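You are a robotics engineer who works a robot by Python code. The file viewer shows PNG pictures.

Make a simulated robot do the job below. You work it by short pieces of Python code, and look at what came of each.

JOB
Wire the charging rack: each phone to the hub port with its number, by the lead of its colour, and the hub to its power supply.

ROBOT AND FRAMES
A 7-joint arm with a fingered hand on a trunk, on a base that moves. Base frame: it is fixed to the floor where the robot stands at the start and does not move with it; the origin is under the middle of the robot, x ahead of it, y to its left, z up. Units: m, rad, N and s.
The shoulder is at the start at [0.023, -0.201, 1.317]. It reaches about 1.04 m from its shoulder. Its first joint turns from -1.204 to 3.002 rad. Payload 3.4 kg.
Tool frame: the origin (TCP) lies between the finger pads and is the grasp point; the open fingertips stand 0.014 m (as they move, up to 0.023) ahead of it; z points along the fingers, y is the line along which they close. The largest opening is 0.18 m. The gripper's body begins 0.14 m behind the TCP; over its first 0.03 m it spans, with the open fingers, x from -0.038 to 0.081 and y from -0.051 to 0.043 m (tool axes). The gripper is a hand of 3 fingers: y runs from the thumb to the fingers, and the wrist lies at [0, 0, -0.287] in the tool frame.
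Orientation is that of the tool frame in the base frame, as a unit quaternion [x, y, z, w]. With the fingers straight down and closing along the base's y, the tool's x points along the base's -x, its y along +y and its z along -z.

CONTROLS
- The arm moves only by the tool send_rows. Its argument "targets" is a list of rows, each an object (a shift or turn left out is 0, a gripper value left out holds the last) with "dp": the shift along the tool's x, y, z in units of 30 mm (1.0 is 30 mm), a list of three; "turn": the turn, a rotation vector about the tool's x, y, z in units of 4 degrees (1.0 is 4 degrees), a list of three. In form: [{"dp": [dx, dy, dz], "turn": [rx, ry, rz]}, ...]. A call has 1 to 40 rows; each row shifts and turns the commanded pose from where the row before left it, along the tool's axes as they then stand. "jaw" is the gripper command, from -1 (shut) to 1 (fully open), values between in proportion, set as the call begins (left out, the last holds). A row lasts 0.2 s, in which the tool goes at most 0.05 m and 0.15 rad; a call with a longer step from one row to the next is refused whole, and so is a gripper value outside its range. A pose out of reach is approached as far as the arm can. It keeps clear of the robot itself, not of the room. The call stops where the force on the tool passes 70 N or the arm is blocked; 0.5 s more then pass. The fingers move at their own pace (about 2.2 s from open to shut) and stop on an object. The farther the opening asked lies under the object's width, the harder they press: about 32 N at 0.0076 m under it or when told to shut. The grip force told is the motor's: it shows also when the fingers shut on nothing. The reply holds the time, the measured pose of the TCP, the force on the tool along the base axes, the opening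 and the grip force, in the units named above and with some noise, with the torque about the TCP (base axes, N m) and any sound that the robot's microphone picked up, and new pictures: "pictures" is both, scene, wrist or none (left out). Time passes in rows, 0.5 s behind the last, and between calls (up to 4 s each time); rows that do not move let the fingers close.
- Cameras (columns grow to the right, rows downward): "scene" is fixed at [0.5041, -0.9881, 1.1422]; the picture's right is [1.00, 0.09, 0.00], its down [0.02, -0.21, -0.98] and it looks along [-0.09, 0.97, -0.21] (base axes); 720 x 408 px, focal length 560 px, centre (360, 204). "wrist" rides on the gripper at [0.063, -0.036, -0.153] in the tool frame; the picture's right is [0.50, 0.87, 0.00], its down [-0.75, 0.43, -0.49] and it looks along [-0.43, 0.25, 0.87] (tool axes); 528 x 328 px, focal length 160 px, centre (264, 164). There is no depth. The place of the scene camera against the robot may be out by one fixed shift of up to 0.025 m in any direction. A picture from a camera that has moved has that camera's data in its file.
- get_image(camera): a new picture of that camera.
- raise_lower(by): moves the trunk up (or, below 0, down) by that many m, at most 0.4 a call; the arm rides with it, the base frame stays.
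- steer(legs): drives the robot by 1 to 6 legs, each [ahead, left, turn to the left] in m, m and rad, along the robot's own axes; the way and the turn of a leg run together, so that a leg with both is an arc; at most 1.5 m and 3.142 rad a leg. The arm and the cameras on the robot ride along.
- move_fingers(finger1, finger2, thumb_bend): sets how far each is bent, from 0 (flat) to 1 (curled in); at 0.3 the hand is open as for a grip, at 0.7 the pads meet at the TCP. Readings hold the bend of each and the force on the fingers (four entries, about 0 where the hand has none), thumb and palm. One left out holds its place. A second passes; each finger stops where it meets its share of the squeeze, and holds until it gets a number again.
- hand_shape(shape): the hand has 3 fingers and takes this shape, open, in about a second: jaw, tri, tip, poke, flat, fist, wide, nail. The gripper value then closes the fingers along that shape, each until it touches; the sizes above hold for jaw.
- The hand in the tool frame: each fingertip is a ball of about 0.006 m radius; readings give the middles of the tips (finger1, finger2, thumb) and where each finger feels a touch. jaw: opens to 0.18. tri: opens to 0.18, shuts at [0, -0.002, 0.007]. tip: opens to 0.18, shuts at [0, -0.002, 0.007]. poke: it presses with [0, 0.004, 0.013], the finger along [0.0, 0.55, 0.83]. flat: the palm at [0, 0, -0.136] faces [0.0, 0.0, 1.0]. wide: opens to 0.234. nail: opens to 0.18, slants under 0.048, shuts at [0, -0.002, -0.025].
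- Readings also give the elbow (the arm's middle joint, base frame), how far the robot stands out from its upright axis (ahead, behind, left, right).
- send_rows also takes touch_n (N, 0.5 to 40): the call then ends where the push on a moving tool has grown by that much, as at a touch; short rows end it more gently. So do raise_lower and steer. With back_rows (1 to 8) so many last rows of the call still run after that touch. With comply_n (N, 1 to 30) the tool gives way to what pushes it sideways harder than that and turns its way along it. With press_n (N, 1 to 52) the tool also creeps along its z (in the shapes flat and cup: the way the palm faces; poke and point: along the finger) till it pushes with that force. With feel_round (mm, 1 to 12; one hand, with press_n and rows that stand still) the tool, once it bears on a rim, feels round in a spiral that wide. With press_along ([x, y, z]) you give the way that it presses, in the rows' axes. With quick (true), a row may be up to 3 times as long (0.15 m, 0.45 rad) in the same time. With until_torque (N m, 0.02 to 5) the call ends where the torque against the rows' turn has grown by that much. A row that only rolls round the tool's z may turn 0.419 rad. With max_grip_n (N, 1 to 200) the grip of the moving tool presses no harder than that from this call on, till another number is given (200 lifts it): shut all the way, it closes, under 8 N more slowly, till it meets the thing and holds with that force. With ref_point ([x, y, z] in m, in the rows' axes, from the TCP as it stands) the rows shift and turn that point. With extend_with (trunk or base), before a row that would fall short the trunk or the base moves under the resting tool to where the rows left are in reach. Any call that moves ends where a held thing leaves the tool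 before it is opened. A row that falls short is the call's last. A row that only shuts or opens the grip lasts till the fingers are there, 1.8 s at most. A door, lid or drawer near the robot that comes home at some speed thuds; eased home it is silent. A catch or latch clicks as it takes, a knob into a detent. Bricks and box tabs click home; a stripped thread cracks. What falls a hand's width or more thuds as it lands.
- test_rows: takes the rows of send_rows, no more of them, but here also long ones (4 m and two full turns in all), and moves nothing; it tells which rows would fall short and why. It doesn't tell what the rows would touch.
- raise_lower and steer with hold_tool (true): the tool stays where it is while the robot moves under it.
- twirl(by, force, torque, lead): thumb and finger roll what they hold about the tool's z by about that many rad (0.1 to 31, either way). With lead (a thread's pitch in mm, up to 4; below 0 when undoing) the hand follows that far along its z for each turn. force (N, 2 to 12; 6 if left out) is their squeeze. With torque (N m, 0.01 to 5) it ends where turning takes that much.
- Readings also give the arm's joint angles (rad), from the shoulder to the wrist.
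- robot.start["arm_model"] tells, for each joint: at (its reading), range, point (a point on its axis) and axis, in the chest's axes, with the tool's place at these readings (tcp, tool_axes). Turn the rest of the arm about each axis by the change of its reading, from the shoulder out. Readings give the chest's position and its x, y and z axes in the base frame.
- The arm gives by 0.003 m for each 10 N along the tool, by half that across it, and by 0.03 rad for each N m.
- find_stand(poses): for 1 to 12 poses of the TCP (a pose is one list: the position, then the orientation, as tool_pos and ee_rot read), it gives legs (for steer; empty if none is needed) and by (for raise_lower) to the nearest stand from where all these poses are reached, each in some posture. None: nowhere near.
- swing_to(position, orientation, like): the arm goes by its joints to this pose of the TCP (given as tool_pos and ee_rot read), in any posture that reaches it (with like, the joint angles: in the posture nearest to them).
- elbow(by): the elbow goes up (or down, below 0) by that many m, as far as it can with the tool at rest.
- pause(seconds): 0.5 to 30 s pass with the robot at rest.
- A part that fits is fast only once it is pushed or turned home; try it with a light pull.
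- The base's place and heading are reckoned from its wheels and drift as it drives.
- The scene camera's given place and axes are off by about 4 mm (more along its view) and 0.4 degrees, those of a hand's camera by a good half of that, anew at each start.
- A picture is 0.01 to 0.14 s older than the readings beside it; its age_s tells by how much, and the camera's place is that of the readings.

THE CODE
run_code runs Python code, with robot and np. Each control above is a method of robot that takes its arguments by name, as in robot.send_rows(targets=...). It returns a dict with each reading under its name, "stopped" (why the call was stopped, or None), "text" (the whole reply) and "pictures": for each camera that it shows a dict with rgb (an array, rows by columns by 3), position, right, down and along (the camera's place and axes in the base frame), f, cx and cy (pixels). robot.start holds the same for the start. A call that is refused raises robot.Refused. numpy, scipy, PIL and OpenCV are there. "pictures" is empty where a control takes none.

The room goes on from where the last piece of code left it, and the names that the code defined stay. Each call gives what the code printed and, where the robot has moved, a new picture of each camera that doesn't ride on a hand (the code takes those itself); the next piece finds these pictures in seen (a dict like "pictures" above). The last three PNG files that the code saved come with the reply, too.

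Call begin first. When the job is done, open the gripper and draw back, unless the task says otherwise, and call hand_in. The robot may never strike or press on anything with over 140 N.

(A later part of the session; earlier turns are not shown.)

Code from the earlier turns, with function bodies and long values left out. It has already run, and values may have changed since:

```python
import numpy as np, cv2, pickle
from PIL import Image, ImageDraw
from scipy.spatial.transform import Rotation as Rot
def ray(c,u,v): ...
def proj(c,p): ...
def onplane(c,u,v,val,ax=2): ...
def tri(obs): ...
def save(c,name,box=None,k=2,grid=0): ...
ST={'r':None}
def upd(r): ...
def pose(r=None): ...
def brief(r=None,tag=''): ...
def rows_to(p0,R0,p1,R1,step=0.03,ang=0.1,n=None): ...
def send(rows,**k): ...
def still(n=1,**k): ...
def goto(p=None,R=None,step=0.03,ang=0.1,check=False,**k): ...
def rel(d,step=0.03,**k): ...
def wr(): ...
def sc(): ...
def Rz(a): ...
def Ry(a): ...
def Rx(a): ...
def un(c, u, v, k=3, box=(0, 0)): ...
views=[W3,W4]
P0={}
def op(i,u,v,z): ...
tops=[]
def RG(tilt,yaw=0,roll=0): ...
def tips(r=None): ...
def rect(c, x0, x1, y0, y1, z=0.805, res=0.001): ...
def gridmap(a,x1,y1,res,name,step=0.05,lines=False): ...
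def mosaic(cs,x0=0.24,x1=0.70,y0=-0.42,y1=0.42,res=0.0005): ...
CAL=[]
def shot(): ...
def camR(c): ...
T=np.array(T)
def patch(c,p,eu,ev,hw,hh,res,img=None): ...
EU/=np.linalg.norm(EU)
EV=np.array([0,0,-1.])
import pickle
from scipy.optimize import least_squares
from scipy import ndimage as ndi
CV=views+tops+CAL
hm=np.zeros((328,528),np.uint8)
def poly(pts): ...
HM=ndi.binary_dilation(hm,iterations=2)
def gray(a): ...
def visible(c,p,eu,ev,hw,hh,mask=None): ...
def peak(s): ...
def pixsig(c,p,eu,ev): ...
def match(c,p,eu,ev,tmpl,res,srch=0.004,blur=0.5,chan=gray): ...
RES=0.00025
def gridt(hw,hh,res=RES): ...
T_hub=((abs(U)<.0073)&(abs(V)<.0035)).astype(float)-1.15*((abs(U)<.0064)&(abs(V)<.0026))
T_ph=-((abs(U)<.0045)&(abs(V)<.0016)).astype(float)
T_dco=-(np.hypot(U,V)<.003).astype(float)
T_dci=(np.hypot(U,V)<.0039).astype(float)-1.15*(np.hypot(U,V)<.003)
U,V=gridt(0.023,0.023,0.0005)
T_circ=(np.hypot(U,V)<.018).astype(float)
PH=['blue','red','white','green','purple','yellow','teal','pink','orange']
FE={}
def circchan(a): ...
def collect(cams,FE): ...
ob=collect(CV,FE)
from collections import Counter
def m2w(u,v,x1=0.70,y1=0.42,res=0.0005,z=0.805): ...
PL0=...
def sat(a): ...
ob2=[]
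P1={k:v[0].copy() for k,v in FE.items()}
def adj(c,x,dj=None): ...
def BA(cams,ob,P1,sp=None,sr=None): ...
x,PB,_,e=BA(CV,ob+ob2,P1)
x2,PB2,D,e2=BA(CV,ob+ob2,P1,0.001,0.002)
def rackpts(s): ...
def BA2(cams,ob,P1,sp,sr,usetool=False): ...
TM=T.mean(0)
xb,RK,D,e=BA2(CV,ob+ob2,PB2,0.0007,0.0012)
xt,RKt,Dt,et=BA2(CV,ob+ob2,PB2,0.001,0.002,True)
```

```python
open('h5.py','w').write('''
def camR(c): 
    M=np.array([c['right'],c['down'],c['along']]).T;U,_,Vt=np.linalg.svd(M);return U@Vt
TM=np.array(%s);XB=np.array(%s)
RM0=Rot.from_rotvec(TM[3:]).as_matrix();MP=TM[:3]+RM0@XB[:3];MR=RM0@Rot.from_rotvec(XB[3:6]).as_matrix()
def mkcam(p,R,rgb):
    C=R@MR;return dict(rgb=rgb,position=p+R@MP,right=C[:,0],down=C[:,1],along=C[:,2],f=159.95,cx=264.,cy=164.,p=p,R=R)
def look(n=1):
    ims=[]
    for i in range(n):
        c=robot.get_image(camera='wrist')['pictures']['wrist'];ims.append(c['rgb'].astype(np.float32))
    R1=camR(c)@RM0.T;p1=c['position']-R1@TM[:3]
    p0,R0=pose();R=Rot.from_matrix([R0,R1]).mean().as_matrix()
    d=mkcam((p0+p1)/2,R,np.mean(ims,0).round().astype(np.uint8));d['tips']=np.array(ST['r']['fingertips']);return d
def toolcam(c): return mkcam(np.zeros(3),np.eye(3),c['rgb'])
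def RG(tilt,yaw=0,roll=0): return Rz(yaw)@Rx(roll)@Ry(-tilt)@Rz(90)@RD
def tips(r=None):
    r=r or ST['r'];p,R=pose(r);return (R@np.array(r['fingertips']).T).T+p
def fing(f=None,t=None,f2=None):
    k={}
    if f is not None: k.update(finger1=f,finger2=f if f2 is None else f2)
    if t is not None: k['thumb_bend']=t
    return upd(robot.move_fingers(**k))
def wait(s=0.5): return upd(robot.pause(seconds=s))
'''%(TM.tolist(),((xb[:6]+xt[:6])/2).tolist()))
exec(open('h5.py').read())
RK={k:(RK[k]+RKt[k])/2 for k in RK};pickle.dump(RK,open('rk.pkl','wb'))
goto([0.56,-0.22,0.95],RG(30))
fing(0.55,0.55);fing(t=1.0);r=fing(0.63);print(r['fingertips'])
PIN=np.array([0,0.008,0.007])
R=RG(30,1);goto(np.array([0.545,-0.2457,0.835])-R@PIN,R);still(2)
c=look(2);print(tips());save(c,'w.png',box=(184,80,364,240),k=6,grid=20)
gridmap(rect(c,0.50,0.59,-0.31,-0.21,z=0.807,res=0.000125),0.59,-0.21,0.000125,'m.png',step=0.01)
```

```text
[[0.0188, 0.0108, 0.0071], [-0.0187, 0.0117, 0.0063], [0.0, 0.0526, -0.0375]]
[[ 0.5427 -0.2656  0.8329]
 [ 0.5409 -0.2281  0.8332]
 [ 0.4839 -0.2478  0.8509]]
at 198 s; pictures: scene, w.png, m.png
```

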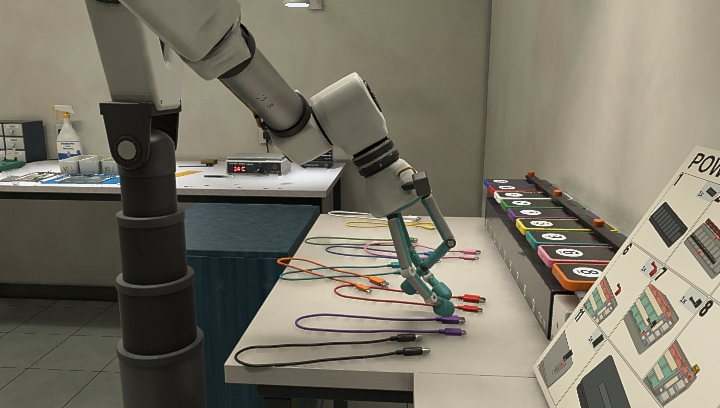

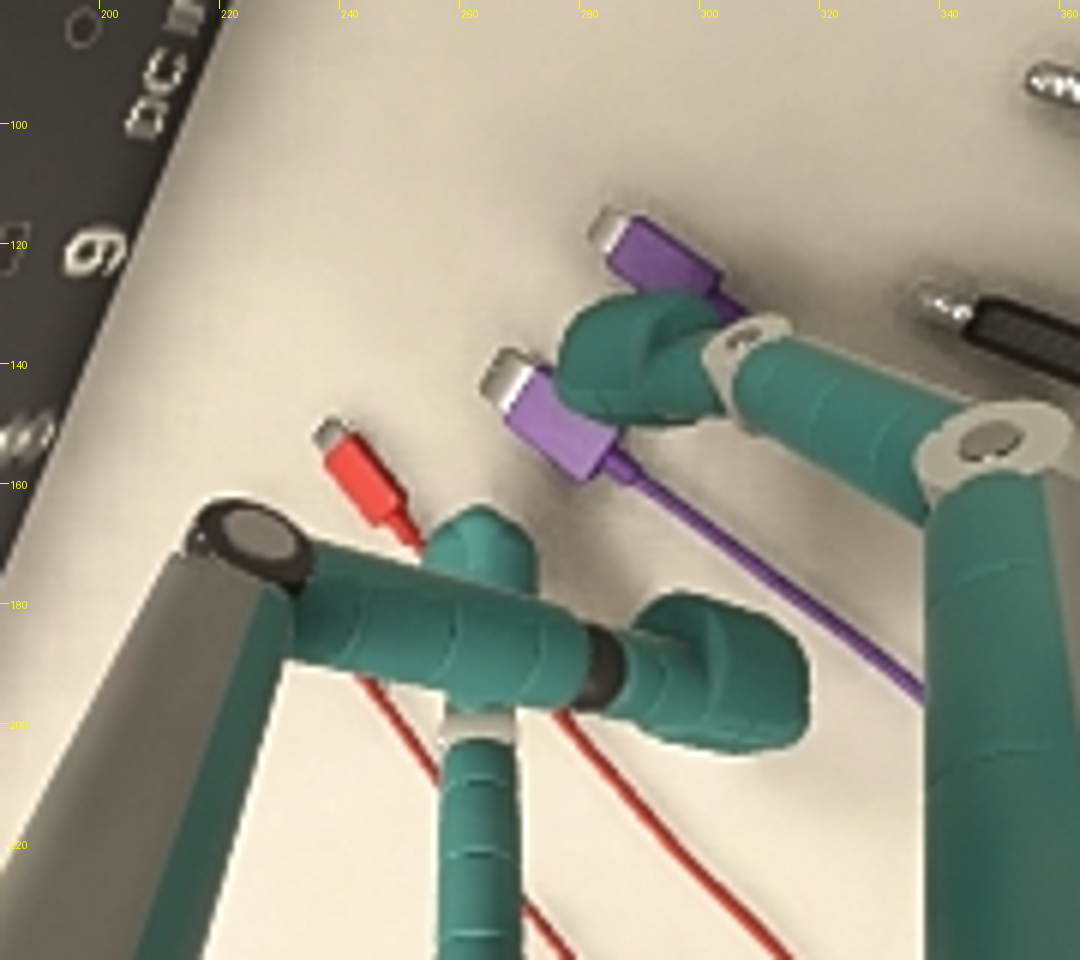

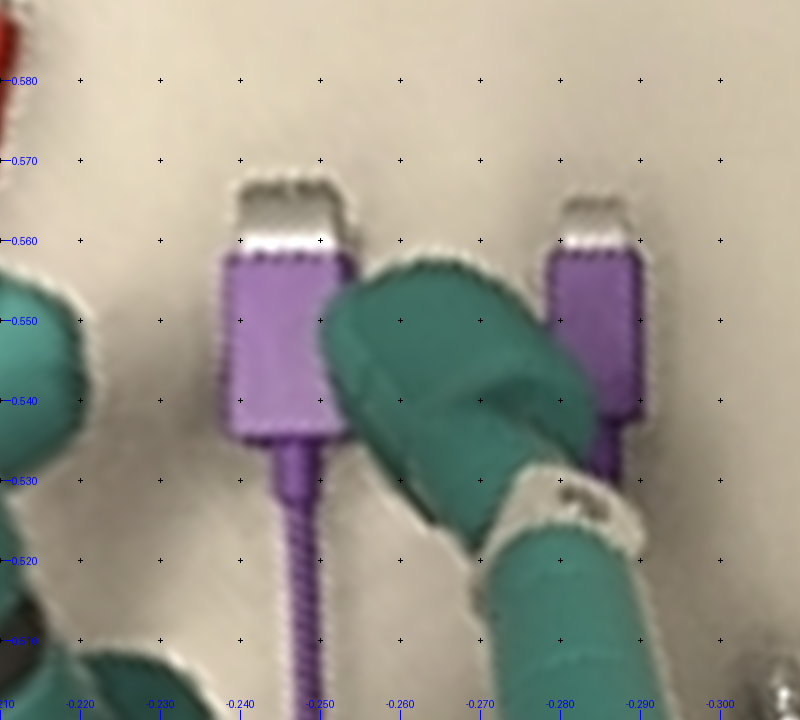

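```python
def show(r=None,tag=''):
    r=r or ST['r'];print(tag,'F',r.get('mean force',r['force']),'M',r['moment'],'ff',r['finger forces'],'bend',r['bend'],'tips',r['fingertips'][:2],'g',r['grasp_force'],'stop',r['stopped']);print('   world tips',tips(r)[:2].ravel())
def views2(tag,cen=None,k=8,hw=55):
    s=sc();p,R=pose();cen=p if cen is None else cen
    u,v=proj(s,cen+SOFF);a=save(s,'tmp.png',box=(u-hw,v-hw*.8,u+hw,v+hw*.8),k=k)
    c=look(2);b=save(c,'tmp.png',box=(264-hw,158-hw*.8,264+hw,158+hw*.8),k=k)
    H=min(a.size[1],b.size[1]);Image.fromarray(np.hstack([np.array(a)[:H],np.array(b)[:H]])).save(tag+'.png');import os;os.remove('tmp.png');return s,c
SOFF=np.array([0.012,0,0.0])
pin=c['p']+c['R']@PIN;print(pin)
rel([0.546-pin[0],-0.246-pin[1],-0.02],step=0.01)
r=rel([0,0,-0.015],step=0.0015,touch_n=2.5);show(wait())
fing(0.648);show(wait())
r=rel([0,0,-0.005],step=0.001,touch_n=2.5);show(wait())
views2('a')
r=fing(0.72);show(r);show(wait(1))
views2('b')
```

```text
[ 0.545  -0.2456  0.8349]
 F [0.2, 0.01, 1.07] M [0.04, -0.01, -0.03] ff [0.4, 1.7, 0.1, 0.0, 0.0, 0.0] bend [0.63, 0.63, 1.0] tips [[0.0186, 0.0115, 0.0067], [-0.0187, 0.0117, 0.0063]] g 1.3 stop None
   world tips [ 0.5427 -0.2635  0.8081  0.5417 -0.2262  0.8084]
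 F [-0.3, 0.15, 0.38] M [-0.01, 0.01, 0.0] ff [0.1, 0.1, 0.1, 0.0, 0.0, 0.1] bend [0.64, 0.64, 1.0] tips [[0.0173, 0.0095, 0.0074], [-0.0162, 0.0099, 0.0069]] g 0.1 stop None
   world tips [ 0.5458 -0.2626  0.8094  0.5447 -0.2291  0.8097]
 F [-0.21, -0.43, 4.6] M [-0.04, 0.03, 0.0] ff [2.8, 1.4, 0.0, 0.1, 0.0, 0.0] bend [0.63, 0.63, 1.0] tips [[0.0185, 0.0117, 0.0081], [-0.0184, 0.0109, 0.0071]] g 2.3 stop None
   world tips [ 0.544  -0.2641  0.8068  0.5436 -0.2272  0.8081]
 F [-0.18, 0.18, 0.73] M [-0.01, -0.02, 0.0] ff [5.0, 5.3, 0.1, 0.0, 0.0, 0.1] bend [0.67, 0.67, 1.0] tips [[0.0122, 0.0041, 0.008], [-0.0117, 0.0045, 0.0076]] g 4.7 stop None
   world tips [ 0.5503 -0.2587  0.8096  0.5494 -0.2348  0.8098]
 F [-0.12, -0.03, -0.18] M [-0.01, -0.02, 0.02] ff [5.0, 5.3, 0.0, 0.0, 0.1, 0.0] bend [0.67, 0.67, 1.0] tips [[0.0122, 0.0041, 0.008], [-0.0117, 0.0045, 0.0076]] g 5.1 stop None
   world tips [ 0.5503 -0.2588  0.8097  0.5494 -0.2349  0.8099]
at 207 s; pictures: scene, a.png, b.png
```

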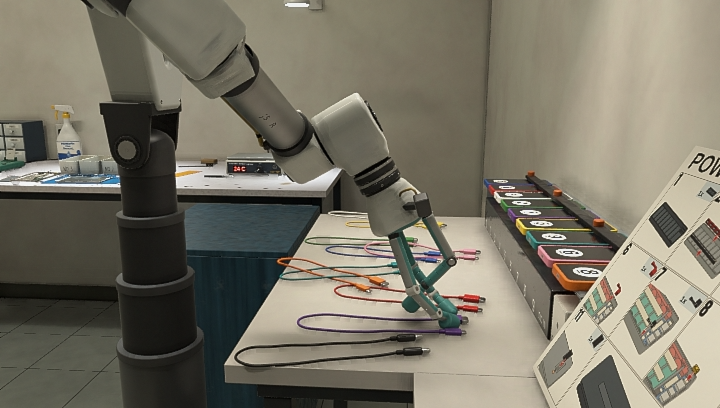

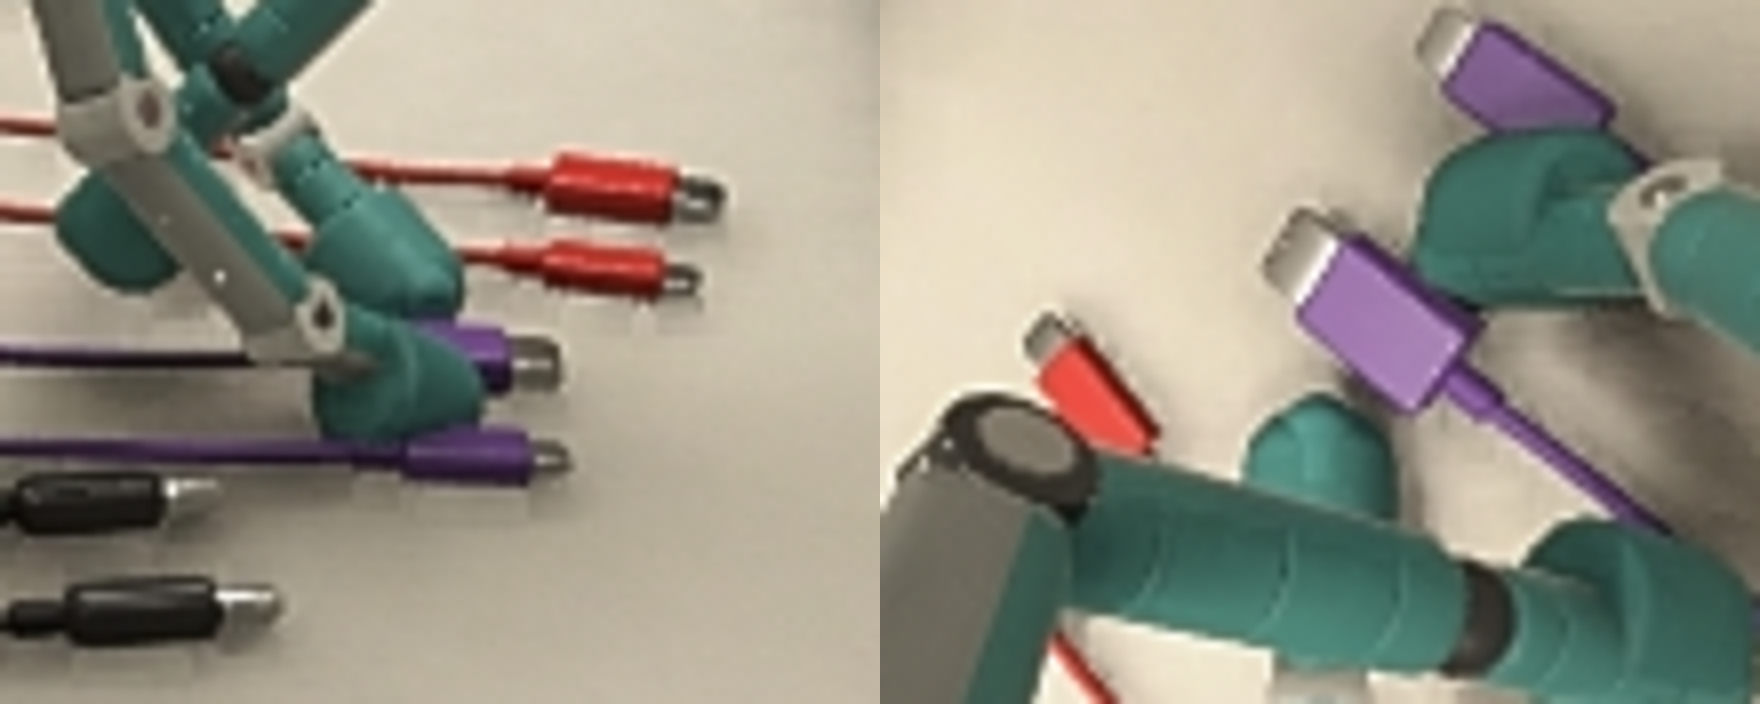

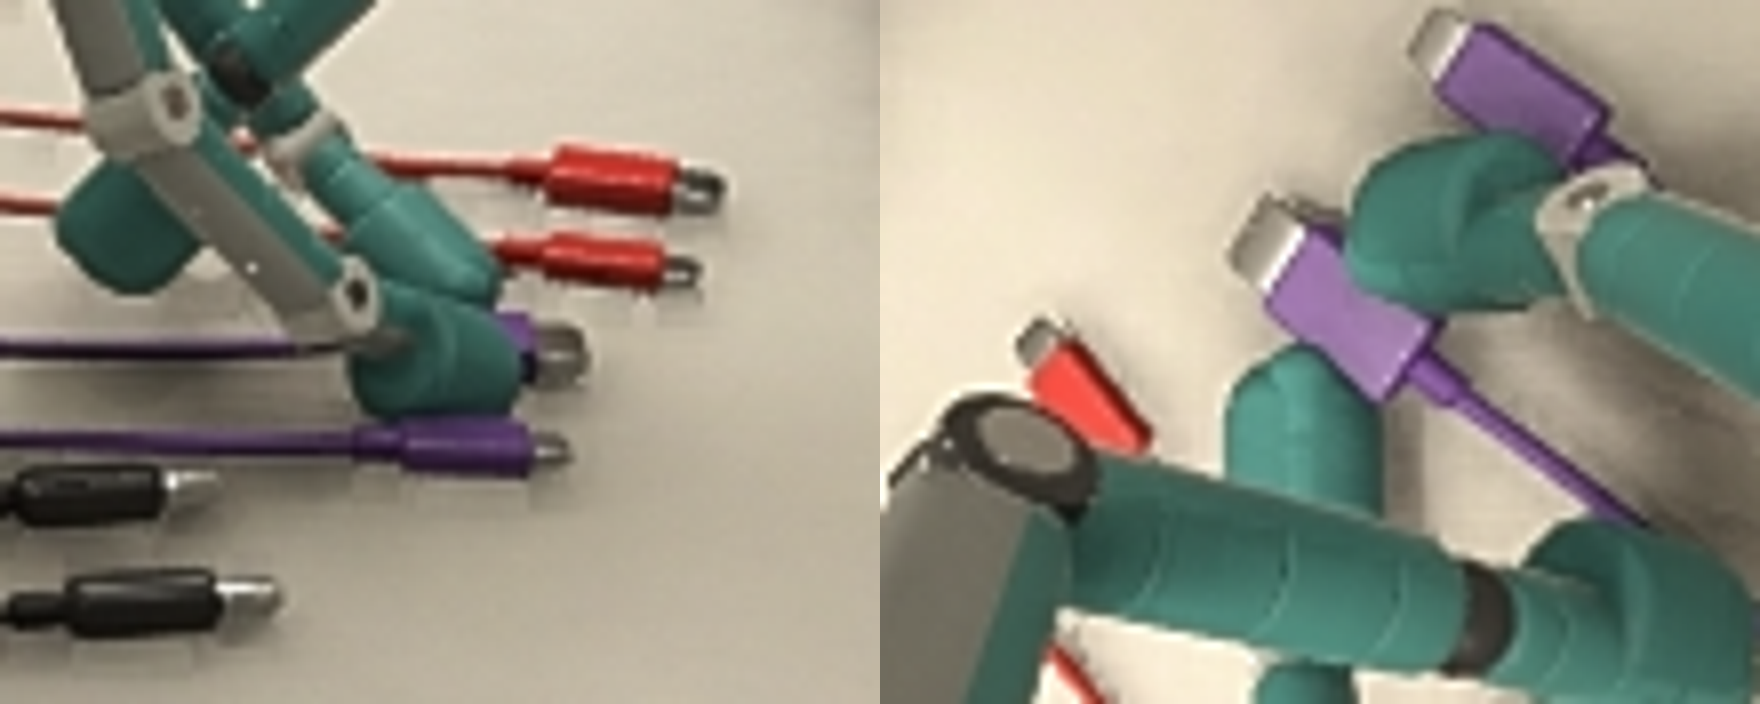

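```python
rel([0,0,0.03],step=0.008);show(wait())
s,c=views2('a')
r=fing(0.78);show(r);show(wait(1))
s,c=views2('b')
r=fing(0.9);show(r);show(wait(1))
s,c=views2('c')
```

```text
F [-0.13, 0.32, -0.18] M [-0.02, -0.04, -0.03] ff [5.0, 5.4, 0.0, 0.1, 0.0, 0.0] bend [0.67, 0.67, 1.0] tips [[0.0122, 0.0041, 0.008], [-0.0117, 0.0045, 0.0076]] g 5.1 stop None
   world tips [ 0.5508 -0.2572  0.8393  0.5499 -0.2333  0.8395]
 F [0.23, 0.11, -0.29] M [0.0, 0.02, 0.0] ff [0.0, 0.0, 0.0, 0.0, 0.0, 0.0] bend [0.72, 0.74, 1.0] tips [[-0.0017, 0.0041, 0.0044], [0.003, -0.0082, 0.0]] g 0.1 stop None
   world tips [ 0.5487 -0.2432  0.8423  0.5573 -0.2478  0.8523]
 F [-0.09, 0.1, 0.21] M [-0.02, 0.01, -0.01] ff [0.1, 0.0, 0.0, 0.0, 0.0, 0.0] bend [0.74, 0.77, 1.0] tips [[-0.0068, 0.0003, 0.001], [0.0106, -0.0108, -0.0028]] g 0.0 stop None
   world tips [ 0.5502 -0.2382  0.8472  0.5583 -0.2555  0.856 ]
 F [0.09, 0.1, 0.04] M [0.02, 0.02, 0.0] ff [0.0, 0.0, 0.0, 0.0, 0.1, 0.0] bend [0.83, 0.9, 1.0] tips [[-0.0234, -0.014, -0.0198], [0.0304, -0.0203, -0.04]] g 0.1 stop None
   world tips [ 0.552  -0.2216  0.8724  0.5483 -0.2755  0.893 ]
 F [0.28, 0.17, -0.1] M [-0.01, 0.01, 0.01] ff [0.0, 0.0, 0.1, 0.0, 0.1, 0.0] bend [0.84, 0.91, 1.0] tips [[-0.0214, -0.0151, -0.0244], [0.0313, -0.0213, -0.0444]] g 0.0 stop None
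   world tips [ 0.5507 -0.2236  0.8769  0.547  -0.2764  0.8973]
at 213 s; pictures: scene, a.png, b.png, c.png
```

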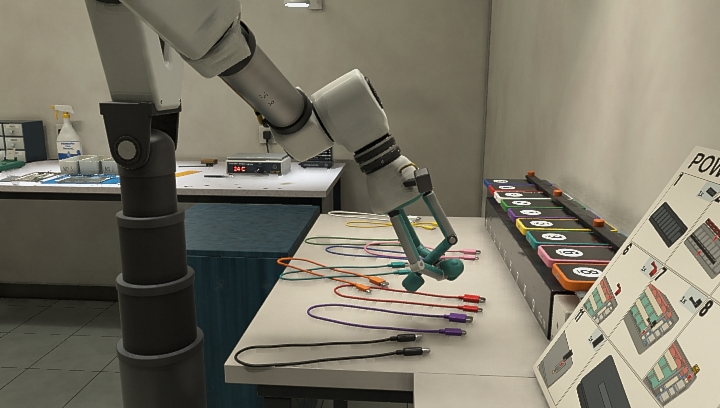

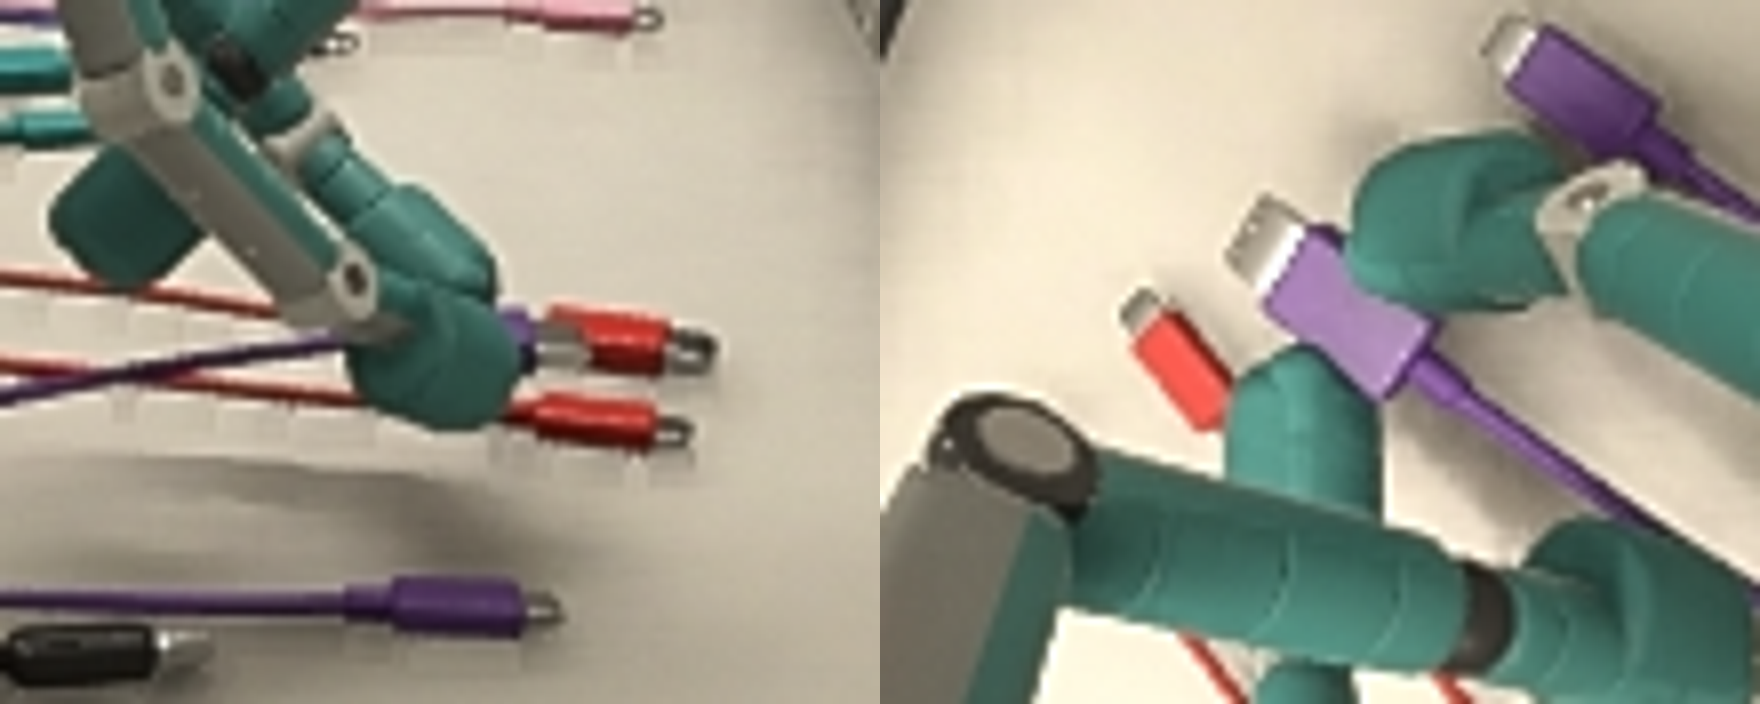

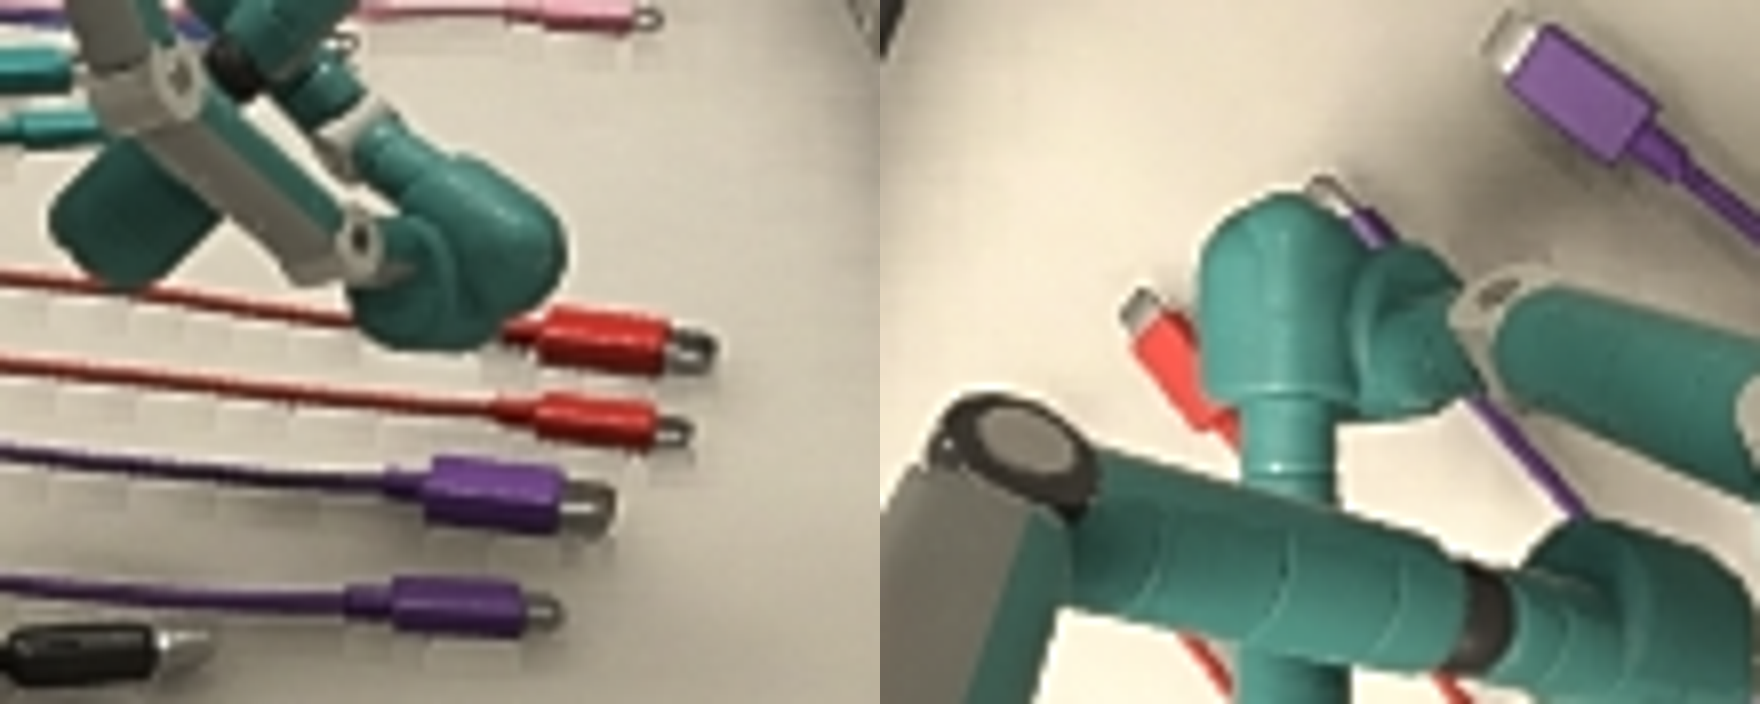

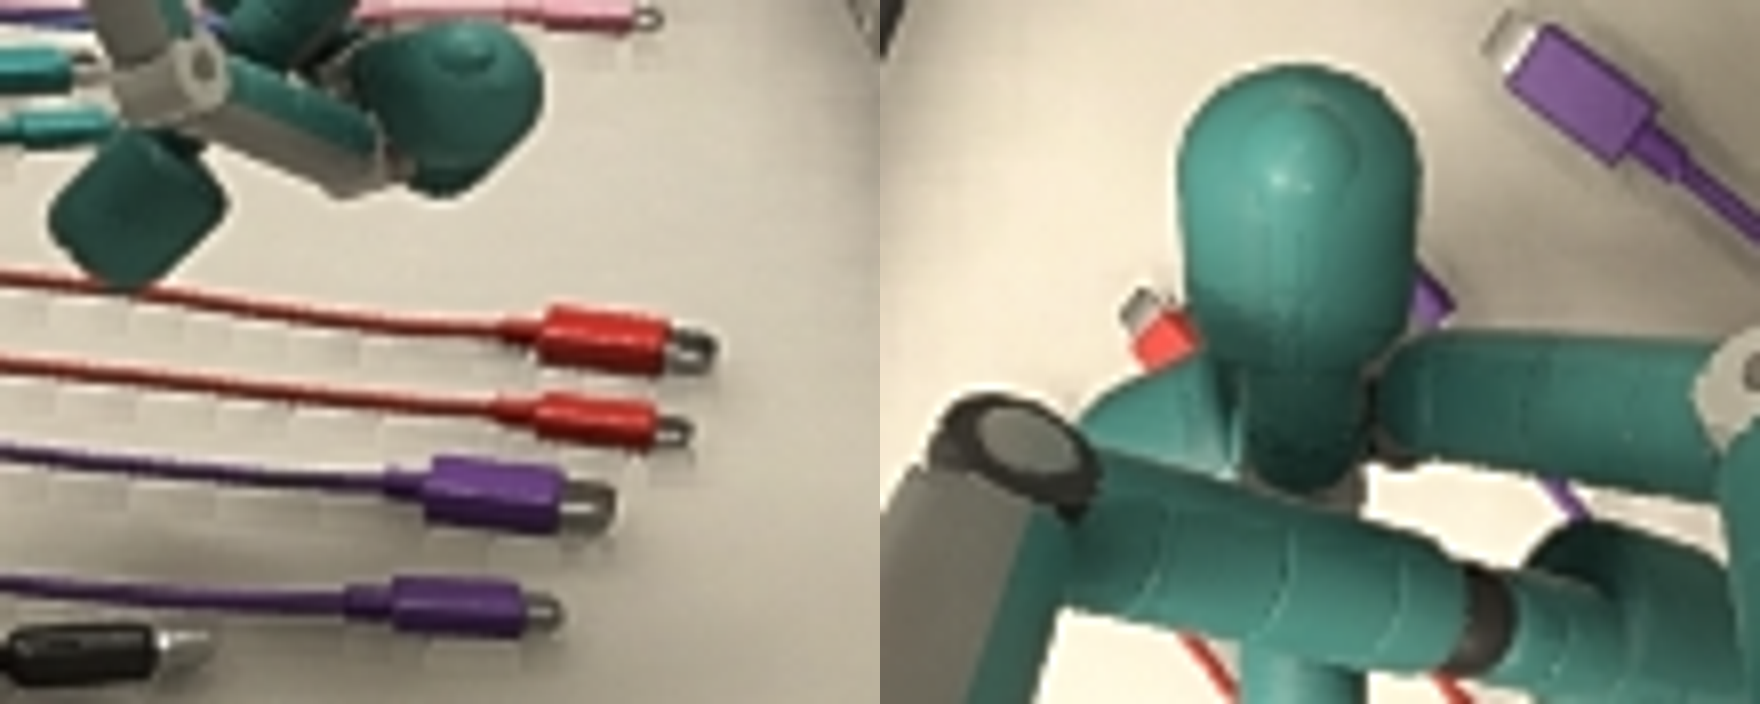

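```python
cA=c
rel([0,0,0.03]);r=fing(0.55);show(wait(1))
open('h6.py','w').write('''
from scipy.optimize import least_squares
from scipy import ndimage as ndi
DIM={'A':dict(L=0.023,W=0.016,H=0.008,l=0.0095,w=0.012,h=0.0045,rl=0.008,rr=0.0026),
     'C':dict(L=0.020,W=0.0115,H=0.0065,l=0.0065,w=0.0083,h=0.0026,rl=0.008,rr=0.0024),
     'D':dict(L=0.024,W=0.010,H=0.010,l=0.010,w=0.0055,h=0.0055,rl=0.008,rr=0.0028)}
def PR(x): return Rot.from_euler('ZYX',[x[3],x[4],x[5]],degrees=True).as_matrix()   # yaw,pitch(down +),roll
def prism(x0,x1,sec,lab,nstrip=1):
    F=[];n=len(sec)
    for i in range(n):
        a,b=sec[i],sec[(i+1)%n];nrm=np.array([0,b[1]-a[1],-(b[0]-a[0])]);nrm/=np.linalg.norm(nrm)
        xs=np.linspace(x0,x1,nstrip+1)
        for s in range(nstrip): F.append((np.array([[xs[s],*a],[xs[s+1],*a],[xs[s+1],*b],[xs[s],*b]]),nrm,lab(i,s)))
    F.append((np.array([[x1,*a] for a in sec]),np.array([1.,0,0]),lab(-1,0)));F.append((np.array([[x0,*a] for a in sec]),np.array([-1.,0,0]),lab(-2,0)))
    return F
def rsec(w,h,b): return [(w/2,-h/2+b),(w/2,h/2-b),(w/2-b,h/2),(-w/2+b,h/2),(-w/2,h/2-b),(-w/2,-h/2+b),(-w/2+b,-h/2),(w/2-b,-h/2)]
def model(kind,d=None):
    d=d or DIM[kind];D=kind=='D'
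    body=prism(-d['L'],0,rsec(d['W'],d['H'],0.0029 if D else 0.0007),lambda i,s:{0:2,1:1,2:1,3:1,4:3,5:3,6:1,7:2,-1:4,-2:4}[i])
    met=prism(0,d['l'],rsec(d['w'],d['h'],0.0016 if D else 0.0006),lambda i,s:(5+s if i in(1,2,3,6) else 8),3)
    rel_=prism(-d['L']-d['rl'],-d['L'],rsec(2*d['rr'],2*d['rr'],0.58*d['rr']),lambda i,s:9)
    return [rel_,body,met]
def render(c,x,M,box,ss=6,sig=0.5):
    R=PR(x);o=np.array(x[:3]);cl=R.T@(c['position']-o)
    x0,y0,x1,y1=box;lab=np.zeros(((y1-y0)*ss,(x1-x0)*ss),np.uint8)
    Lb=-M[1][-1][0][0,0]
    order=[0,1,2] if cl[0]>0 else [2,1,0] if cl[0]<-Lb else [0,2,1]
    for k in order:
        for P,n,l in M[k]:
            if (cl-P[0])@n<=0: continue
            uv=(proj(c,P@R.T+o)-[x0,y0]+0.5)*ss-0.5
            cv2.fillConvexPoly(lab,np.round(uv*16).astype(np.int32),l,cv2.LINE_8,4)
    A=np.stack([cv2.GaussianBlur(cv2.resize((lab==l).astype(np.float32),(x1-x0,y1-y0),interpolation=cv2.INTER_AREA),(0,0),sig) for l in range(1,10)],-1)
    return A
def tealmask(a):
    a=a.astype(np.float32);r,g,b=a[...,0],a[...,1],a[...,2]
    return (g>1.22*r+4)&(b>1.08*r)&(b<1.12*g)&(b>0.68*g)
def outline(c,x,kind):
    R=PR(x);o=np.array(x[:3]);out=[]
    for part in model(kind):
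        P=np.vstack([f[0] for f in part]);uv=proj(c,P@R.T+o).astype(np.float32);out.append(cv2.convexHull(uv)[:,0])
    return out
class Fit:
    def __init__(s,c,x,kind,occ=None,pad=3):
        s.c=c;s.kind=kind;uv=np.vstack(outline(c,x,kind));H,W=c['rgb'].shape[:2]
        s.box=(max(0,int(uv[:,0].min())-7),max(0,int(uv[:,1].min())-7),min(W,int(uv[:,0].max())+8),min(H,int(uv[:,1].max())+8))
        x0,y0,x1,y1=s.box;s.img=c['rgb'][y0:y1,x0:x1].astype(np.float32)
        A=render(c,x,model(kind),s.box);m=ndi.binary_dilation(A.sum(-1)>0.3,iterations=pad)
        R=PR(x);d=DIM[kind];cab=np.zeros(m.shape,np.uint8)
        q=proj(c,np.array([[-d['L']-d['rl']+0.001,0,0],[-d['L']-d['rl']-0.02,0,0]])@R.T+x[:3])-[x0,y0]
        k=c['f']/np.linalg.norm(c['position']-x[:3]);cv2.line(cab,tuple(q[0].round().astype(int)),tuple(q[1].round().astype(int)),1,max(2,int(0.008*k)));m&=cab==0
        if occ is not None: m&=~occ[y0:y1,x0:x1]
        s.m=m;Y,X=np.mgrid[:m.shape[0],:m.shape[1]];s.B=np.stack([np.ones(m.shape),X/m.shape[1]-.5,Y/m.shape[0]-.5],-1)[m];s.w=np.ones(m.sum())
    def res(s,x,M):
        A=render(s.c,x,M,s.box)[s.m];D=np.hstack([A,(1-A.sum(1,keepdims=True))*s.B]);y=s.img[s.m]
        G=np.zeros((6,12));
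        for i,(a,b) in enumerate([(1,0),(2,0),(3,0),(8,0),(7,6),(4,5)]): G[i,a]=.35;G[i,b]=-.35
        col=np.linalg.lstsq(np.vstack([D*s.w[:,None],G,1e-2*np.eye(12)]),np.vstack([y*s.w[:,None],np.zeros((18,3))]),rcond=None)[0]
        s.col=col;s.e=D@col-y;e=s.e;lum=e.mean(1,keepdims=True)
        return ((e-0.5*lum)*s.w[:,None]).ravel()/12
    def rew(s):
        n=np.linalg.norm(s.e-0.5*s.e.mean(1,keepdims=True),axis=1);k=max(8,2.5*np.median(n));s.w=1/np.sqrt(1+(n/k)**2)
def gn(fun,x,steps,it=6,after=None):
    x=np.array(x,float);steps=np.array(steps,float);idx=np.nonzero(steps)[0]
    for t in range(it):
        r=fun(x)
        if after: after();r=fun(x)
        J=[]
        for i in idx:
            d=np.zeros(len(x));d[i]=steps[i];J.append((fun(x+d)-fun(x-d))/2)
        J=np.array(J).T;dx=-np.linalg.solve(J.T@J+1e-3*np.eye(len(idx)),J.T@r);best=None
        for a in (2,1,0.4):
            xn=x.copy();xn[idx]+=np.clip(a*dx,-8,8)*steps[idx];cst=(fun(xn)**2).sum()
            if best is None or cst<best[0]: best=(cst,xn)
        if best[0]<(r**2).sum(): x=best[1]
    r=fun(x);return x,np.sqrt((r**2).mean())
def fitplug(cs,x,kind,occs=None,free=(1,1,0,1,0,0),prior=None,pads=(5,3),it=4):
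    if isinstance(cs,dict): cs=[cs];occs=[occs]
    occs=occs or [None]*len(cs);M=model(kind);x=np.array(x,float);steps=np.array([3e-4,3e-4,3e-4,1.2,1.5,3])*np.array(free)
    for pad in pads:
        Fs=[Fit(c,x,kind,o,pad) for c,o in zip(cs,occs)]
        def fun(x): return np.concatenate([F.res(x,M) for F in Fs]+([prior(x)] if prior else []))
        x,rms=gn(fun,x,steps,it,lambda:[F.rew() for F in Fs])
    return x,rms
def occ_teal(c): return ndi.binary_dilation(tealmask(c['rgb']),iterations=1)
def overlay(c,x,kind,hw=30,k=10,extra=(),cen=None):
    R=PR(x);u,v=proj(c,np.array(x[:3])-R[:,0]*0.008 if cen is None else cen);x0,y0=int(u-hw),int(v-hw)
    im=Image.fromarray(c['rgb']).crop((x0,y0,x0+2*hw,y0+2*hw)).resize((2*hw*k,2*hw*k),Image.BICUBIC);d=ImageDraw.Draw(im)
    T=lambda q:[tuple(a) for a in (np.array(q)-[x0,y0]+.5)*k]
    for h in outline(c,x,kind): d.line(T(np.vstack([h,h[:1]])),fill=(0,255,0))
    for P in extra: d.line(T(proj(c,P)),fill=(255,255,0))
    return np.array(im)
def savel(ims,name):
    H=max(a.shape[0] for a in ims);Image.fromarray(np.hstack([np.pad(a,((0,H-a.shape[0]),(0,0),(0,0))) for a in ims])).save(name)
def recal(c):
    R1=camR(c)@RM0.T;p1=c['position']-R1@TM[:3];p0,R0=c['tool']
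    return mkcam((p0+p1)/2,Rot.from_matrix([R0,R1]).mean().as_matrix(),c['rgb'])
''')
exec(open('h6.py').read())
import time
CC=[adj(c,xb[:7],D[j]) for j,c in enumerate(CV)]
def dimfit(kind,x0,sel):
    cs=[CC[j] for j in sel];keys=['L','W','H','l'];d0=dict(DIM[kind])
    x,rms=fitplug(cs,x0,kind,[HM]*len(cs),free=(1,1,1,1,0,0))
    Fs=[Fit(c,x,kind,HM,3) for c in cs]
    def fun(z):
        d=dict(d0);d.update(zip(keys,z[6:]));M=model(kind,d);return np.concatenate([F.res(z[:6],M) for F in Fs])
    z,rms=gn(fun,np.r_[x,[d0[k] for k in keys]],[3e-4]*3+[1.2,0,0]+[4e-4]*4,6,lambda:[F.rew() for F in Fs]);print(kind,z,rms);return z
t0=time.time()
for nm,yaw in [('redA',-12),('redC',-12)]:
    kind=nm[-1];p=RK[nm];sel=[j for j,c in enumerate(CC) if visible(c,p,[0,-1,0],[-1,0,0],0.018,0.025) and np.linalg.norm(c['position']-p)<0.3];print(sel)
    z=dimfit(kind,np.r_[p+Rz(yaw)@[DIM[kind]['L']/2,0,0],yaw,0,0],sel)
    savel([overlay(CC[j],z[:6],kind,hw=25,k=7) for j in sel[:5]],nm+'.png')
print(time.time()-t0)
```

```text
F [0.01, -0.05, 0.09] M [0.0, -0.02, -0.01] ff [0.0, 0.1, 0.1, 0.1, 0.0, 0.0] bend [0.55, 0.55, 1.0] tips [[0.0353, 0.0195, 0.0068], [-0.0348, 0.0192, 0.0072]] g 0.1 stop None
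   world tips [ 0.5363 -0.2813  0.8626  0.5357 -0.2112  0.8625]
[0, 1, 2, 3, 16, 19]
A [  0.5953  -0.1669   0.805  -12.6957   0.       0.       0.0225   0.0152   0.0064   0.0082] 0.4694986863984002
[0, 1, 2, 3, 15, 17, 19]
C [  0.5889  -0.2042   0.8042 -11.5524   0.       0.       0.0202   0.0112   0.0055   0.0064] 0.4588670622100469
20.386049509048462
at 216 s; pictures: scene, redA.png, redC.png
```

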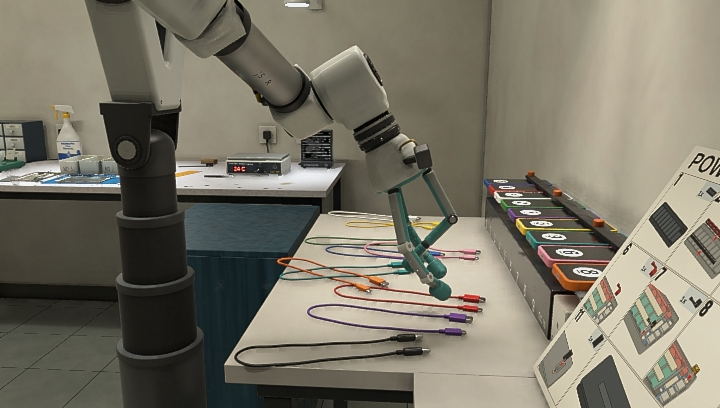

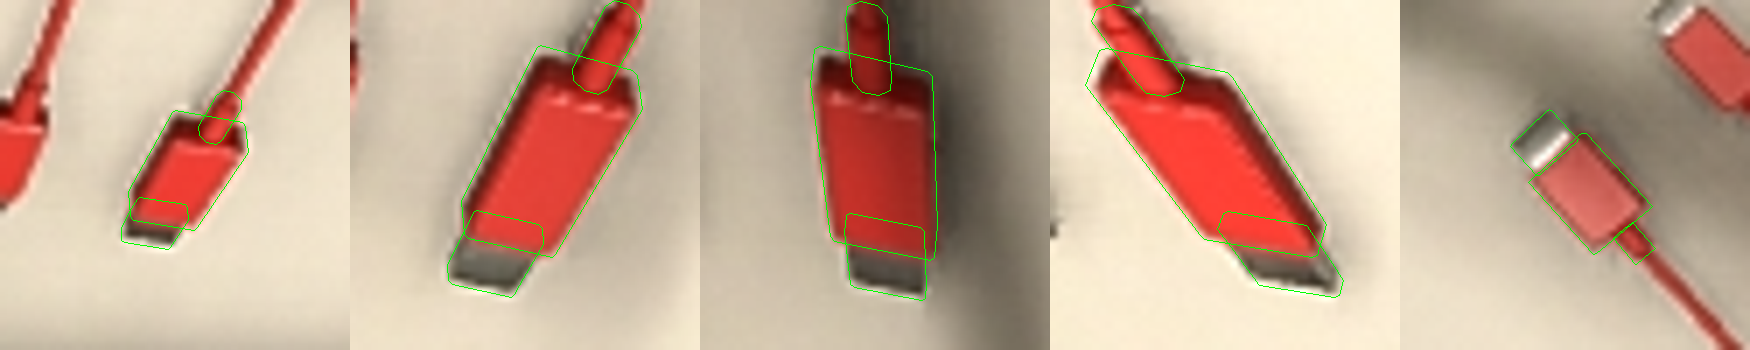

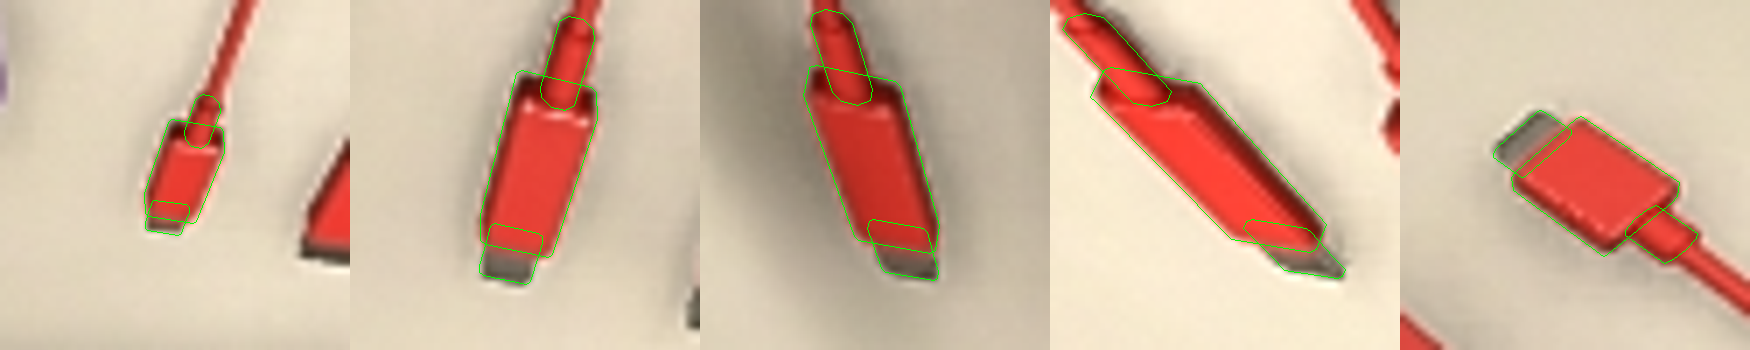

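```python
open('h7.py','w').write('''
DIM['A'].update(L=.0226,W=.0154,H=.007,l=.0086);DIM['C'].update(L=.0202,W=.0112,H=.0058,l=.0065)
ZT=0.8013
PINY={'A':0.0078,'C':0.0066,'D':0.0064}
def pin_t(kind): return np.array([0,PINY[kind],0.007])
G={}
def hover(x,y,yaw,kind,tilt=30,h=0.04,teal=False,name='a.png',z=None):
    # x,y: middle of the plug's body
    R=RG(tilt,yaw);z=ZT+DIM[kind]['H']/2 if z is None else z
    goto(np.array([x,y,ZT+h])-R@pin_t(kind),R);still(2)
    return refit(x,y,yaw,kind,teal,name,z)
def refit(x,y,yaw,kind,teal=False,name='a.png',z=None):
    z=ZT+DIM[kind]['H']/2 if z is None else z
    c=look(2);x0=np.r_[np.array([x,y,z])+Rz(yaw)@[DIM[kind]['L']/2,0,0],yaw,0,0]
    X,rms=fitplug(c,x0,kind,occ_geo(c) if teal else occ_teal(c));G.update(c=c,X=X,kind=kind)
    print('plug',X,'rms %.2f'%rms,'mid',X[:3]-PR(X)[:,0]*DIM[kind]['L']/2,'joints',ST['r']['joint angles'])
    savel([overlay(c,X,kind,hw=40,k=8)],name);return X
def occ_geo(c):
    m=np.zeros(c['rgb'].shape[:2],np.uint8);t=toolcam(c)
    for i in (0,1):
        p=c['tips'][i];e=np.array([0.866 if i==0 else -0.866,0.5,0])
        for s,rad in [(0,0.007),(0.004,0.009),(0.008,0.0115),(0.014,0.0125),(0.02,0.0125),(0.03,0.008),(0.04,0.008)]:
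            q=p+s*(e*0.75+np.array([0,0,-0.66]));u,v=proj(t,q);k=160/np.linalg.norm(q-t['position'])
            cv2.circle(m,(int(round(u*16)),int(round(v*16))),int(rad*k*16),1,-1,8,4)
    return m>0
def descend(back=0.0125,tilt=30,pre=None,dyaw=0,touch=2.5):
    # go down on the plug fitted last; pinch `back` behind the body's front
    c,X,kind=G['c'],G['X'],G['kind'];R=RG(tilt,X[3]+dyaw)
    pre=pre or {'A':0.635,'C':0.648,'D':0.648}[kind]
    tgt=X[:3]-PR(X)[:,0]*back;tgt[2]=ZT+0.018
    send(rows_to(c['p'],c['R'],tgt-R@pin_t(kind),R,step=0.01,ang=0.05));fing(pre)
    r=rel([0,0,-0.018],step=0.0015,touch_n=touch);show(wait(),'down')
''')
exec(open('h7.py').read())
goto([0.56,-0.1,0.90],RG(30));fing(0.6)
goto([0.59,0.08,0.89],RG(30,-8))
X=hover(0.605,0.083,-8,'A')
```

```text
plug [ 0.6161  0.0814  0.8048 -6.4256  0.      0.    ] rms 0.33 mid [0.6049 0.0826 0.8048] joints [1.344, 0.171, -1.962, 1.696, 0.733, -1.339, -1.206]
at 222 s; pictures: scene, a.png
```

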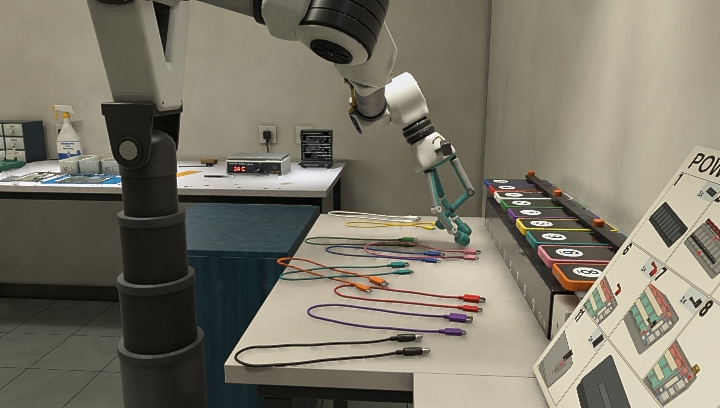

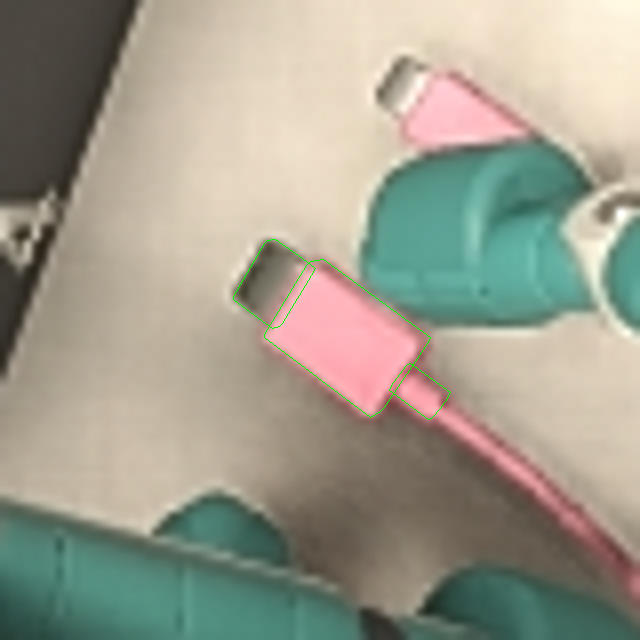

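```python
descend()
r=fing(0.72);show(wait(0.5),'closed')
c1=look(2)
rel([0,0,0.035],step=0.008);show(wait(),'lifted')
s,c=views2('a',hw=40,k=10)
def inhand(c,kind,x0=None,teal=False,free=(1,1,1,1,0,0),tilt=30):
    # plug pose in the hand's level frame (origin TCP, x forward, y left, z up at nominal tilt)
    t=mkcam(np.zeros(3),RG(tilt),c['rgb']);t['tips']=c['tips'];tp=c['tips'][:2]@RG(tilt).T;mid=tp.mean(0)
    if x0 is None: x0=np.r_[mid+[0.0125,0,-0.003],0,0,0]
    def prior(x):
        R=PR(x);q=R.T@(mid-x[:3]);return np.array([(q[1])/0.0005,(q[2]-0.003)/0.0012])*1.5
    X,rms=fitplug(t,x0,kind,occ_geo(c) if teal else occ_teal(c),free=free,prior=prior)
    print('inhand',X,'rms %.2f'%rms,'pinch in plug',PR(X).T@(mid-X[:3]));return X,t
Xh,t=inhand(c,'A');Xh1,t1=inhand(c1,'A')
savel([overlay(t,Xh,'A'),overlay(t1,Xh1,'A')],'b.png')
```

```text
down F [0.91, 0.05, 4.05] M [-0.04, 0.01, 0.01] ff [2.0, 1.7, 0.0, 0.0, 0.0, 0.0] bend [0.63, 0.63, 1.0] tips [[0.0179, 0.0122, 0.0079], [-0.0194, 0.012, 0.0081]] g 1.9 stop None
   world tips [0.5999 0.0671 0.8077 0.6046 0.1041 0.8077]
closed F [1.34, -0.48, 2.98] M [0.0, -0.03, 0.0] ff [4.3, 5.1, 0.1, 0.1, 0.0, 0.0] bend [0.68, 0.68, 1.0] tips [[0.0106, 0.0037, 0.0076], [-0.0099, 0.0032, 0.0064]] g 5.0 stop None
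   world tips [0.6075 0.0735 0.8116 0.6098 0.0939 0.8129]
lifted F [0.3, 0.3, -0.16] M [-0.02, 0.02, 0.0] ff [3.8, 4.3, 0.0, 0.1, 0.0, 0.1] bend [0.68, 0.68, 1.0] tips [[0.0106, 0.0037, 0.0076], [-0.0105, 0.0062, 0.0066]] g 3.9 stop None
   world tips [0.6081 0.0718 0.8464 0.608  0.0931 0.846 ]
inhand [ 0.0119  0.0003 -0.014   3.3755  0.      0.    ] rms 0.85 pinch in plug [-0.0126  0.0004  0.0053]
inhand [ 0.0135 -0.0008 -0.013  -1.8015  0.      0.    ] rms 0.81 pinch in plug [-0.013   0.0001  0.0052]
at 230 s; pictures: scene, a.png, b.png
```

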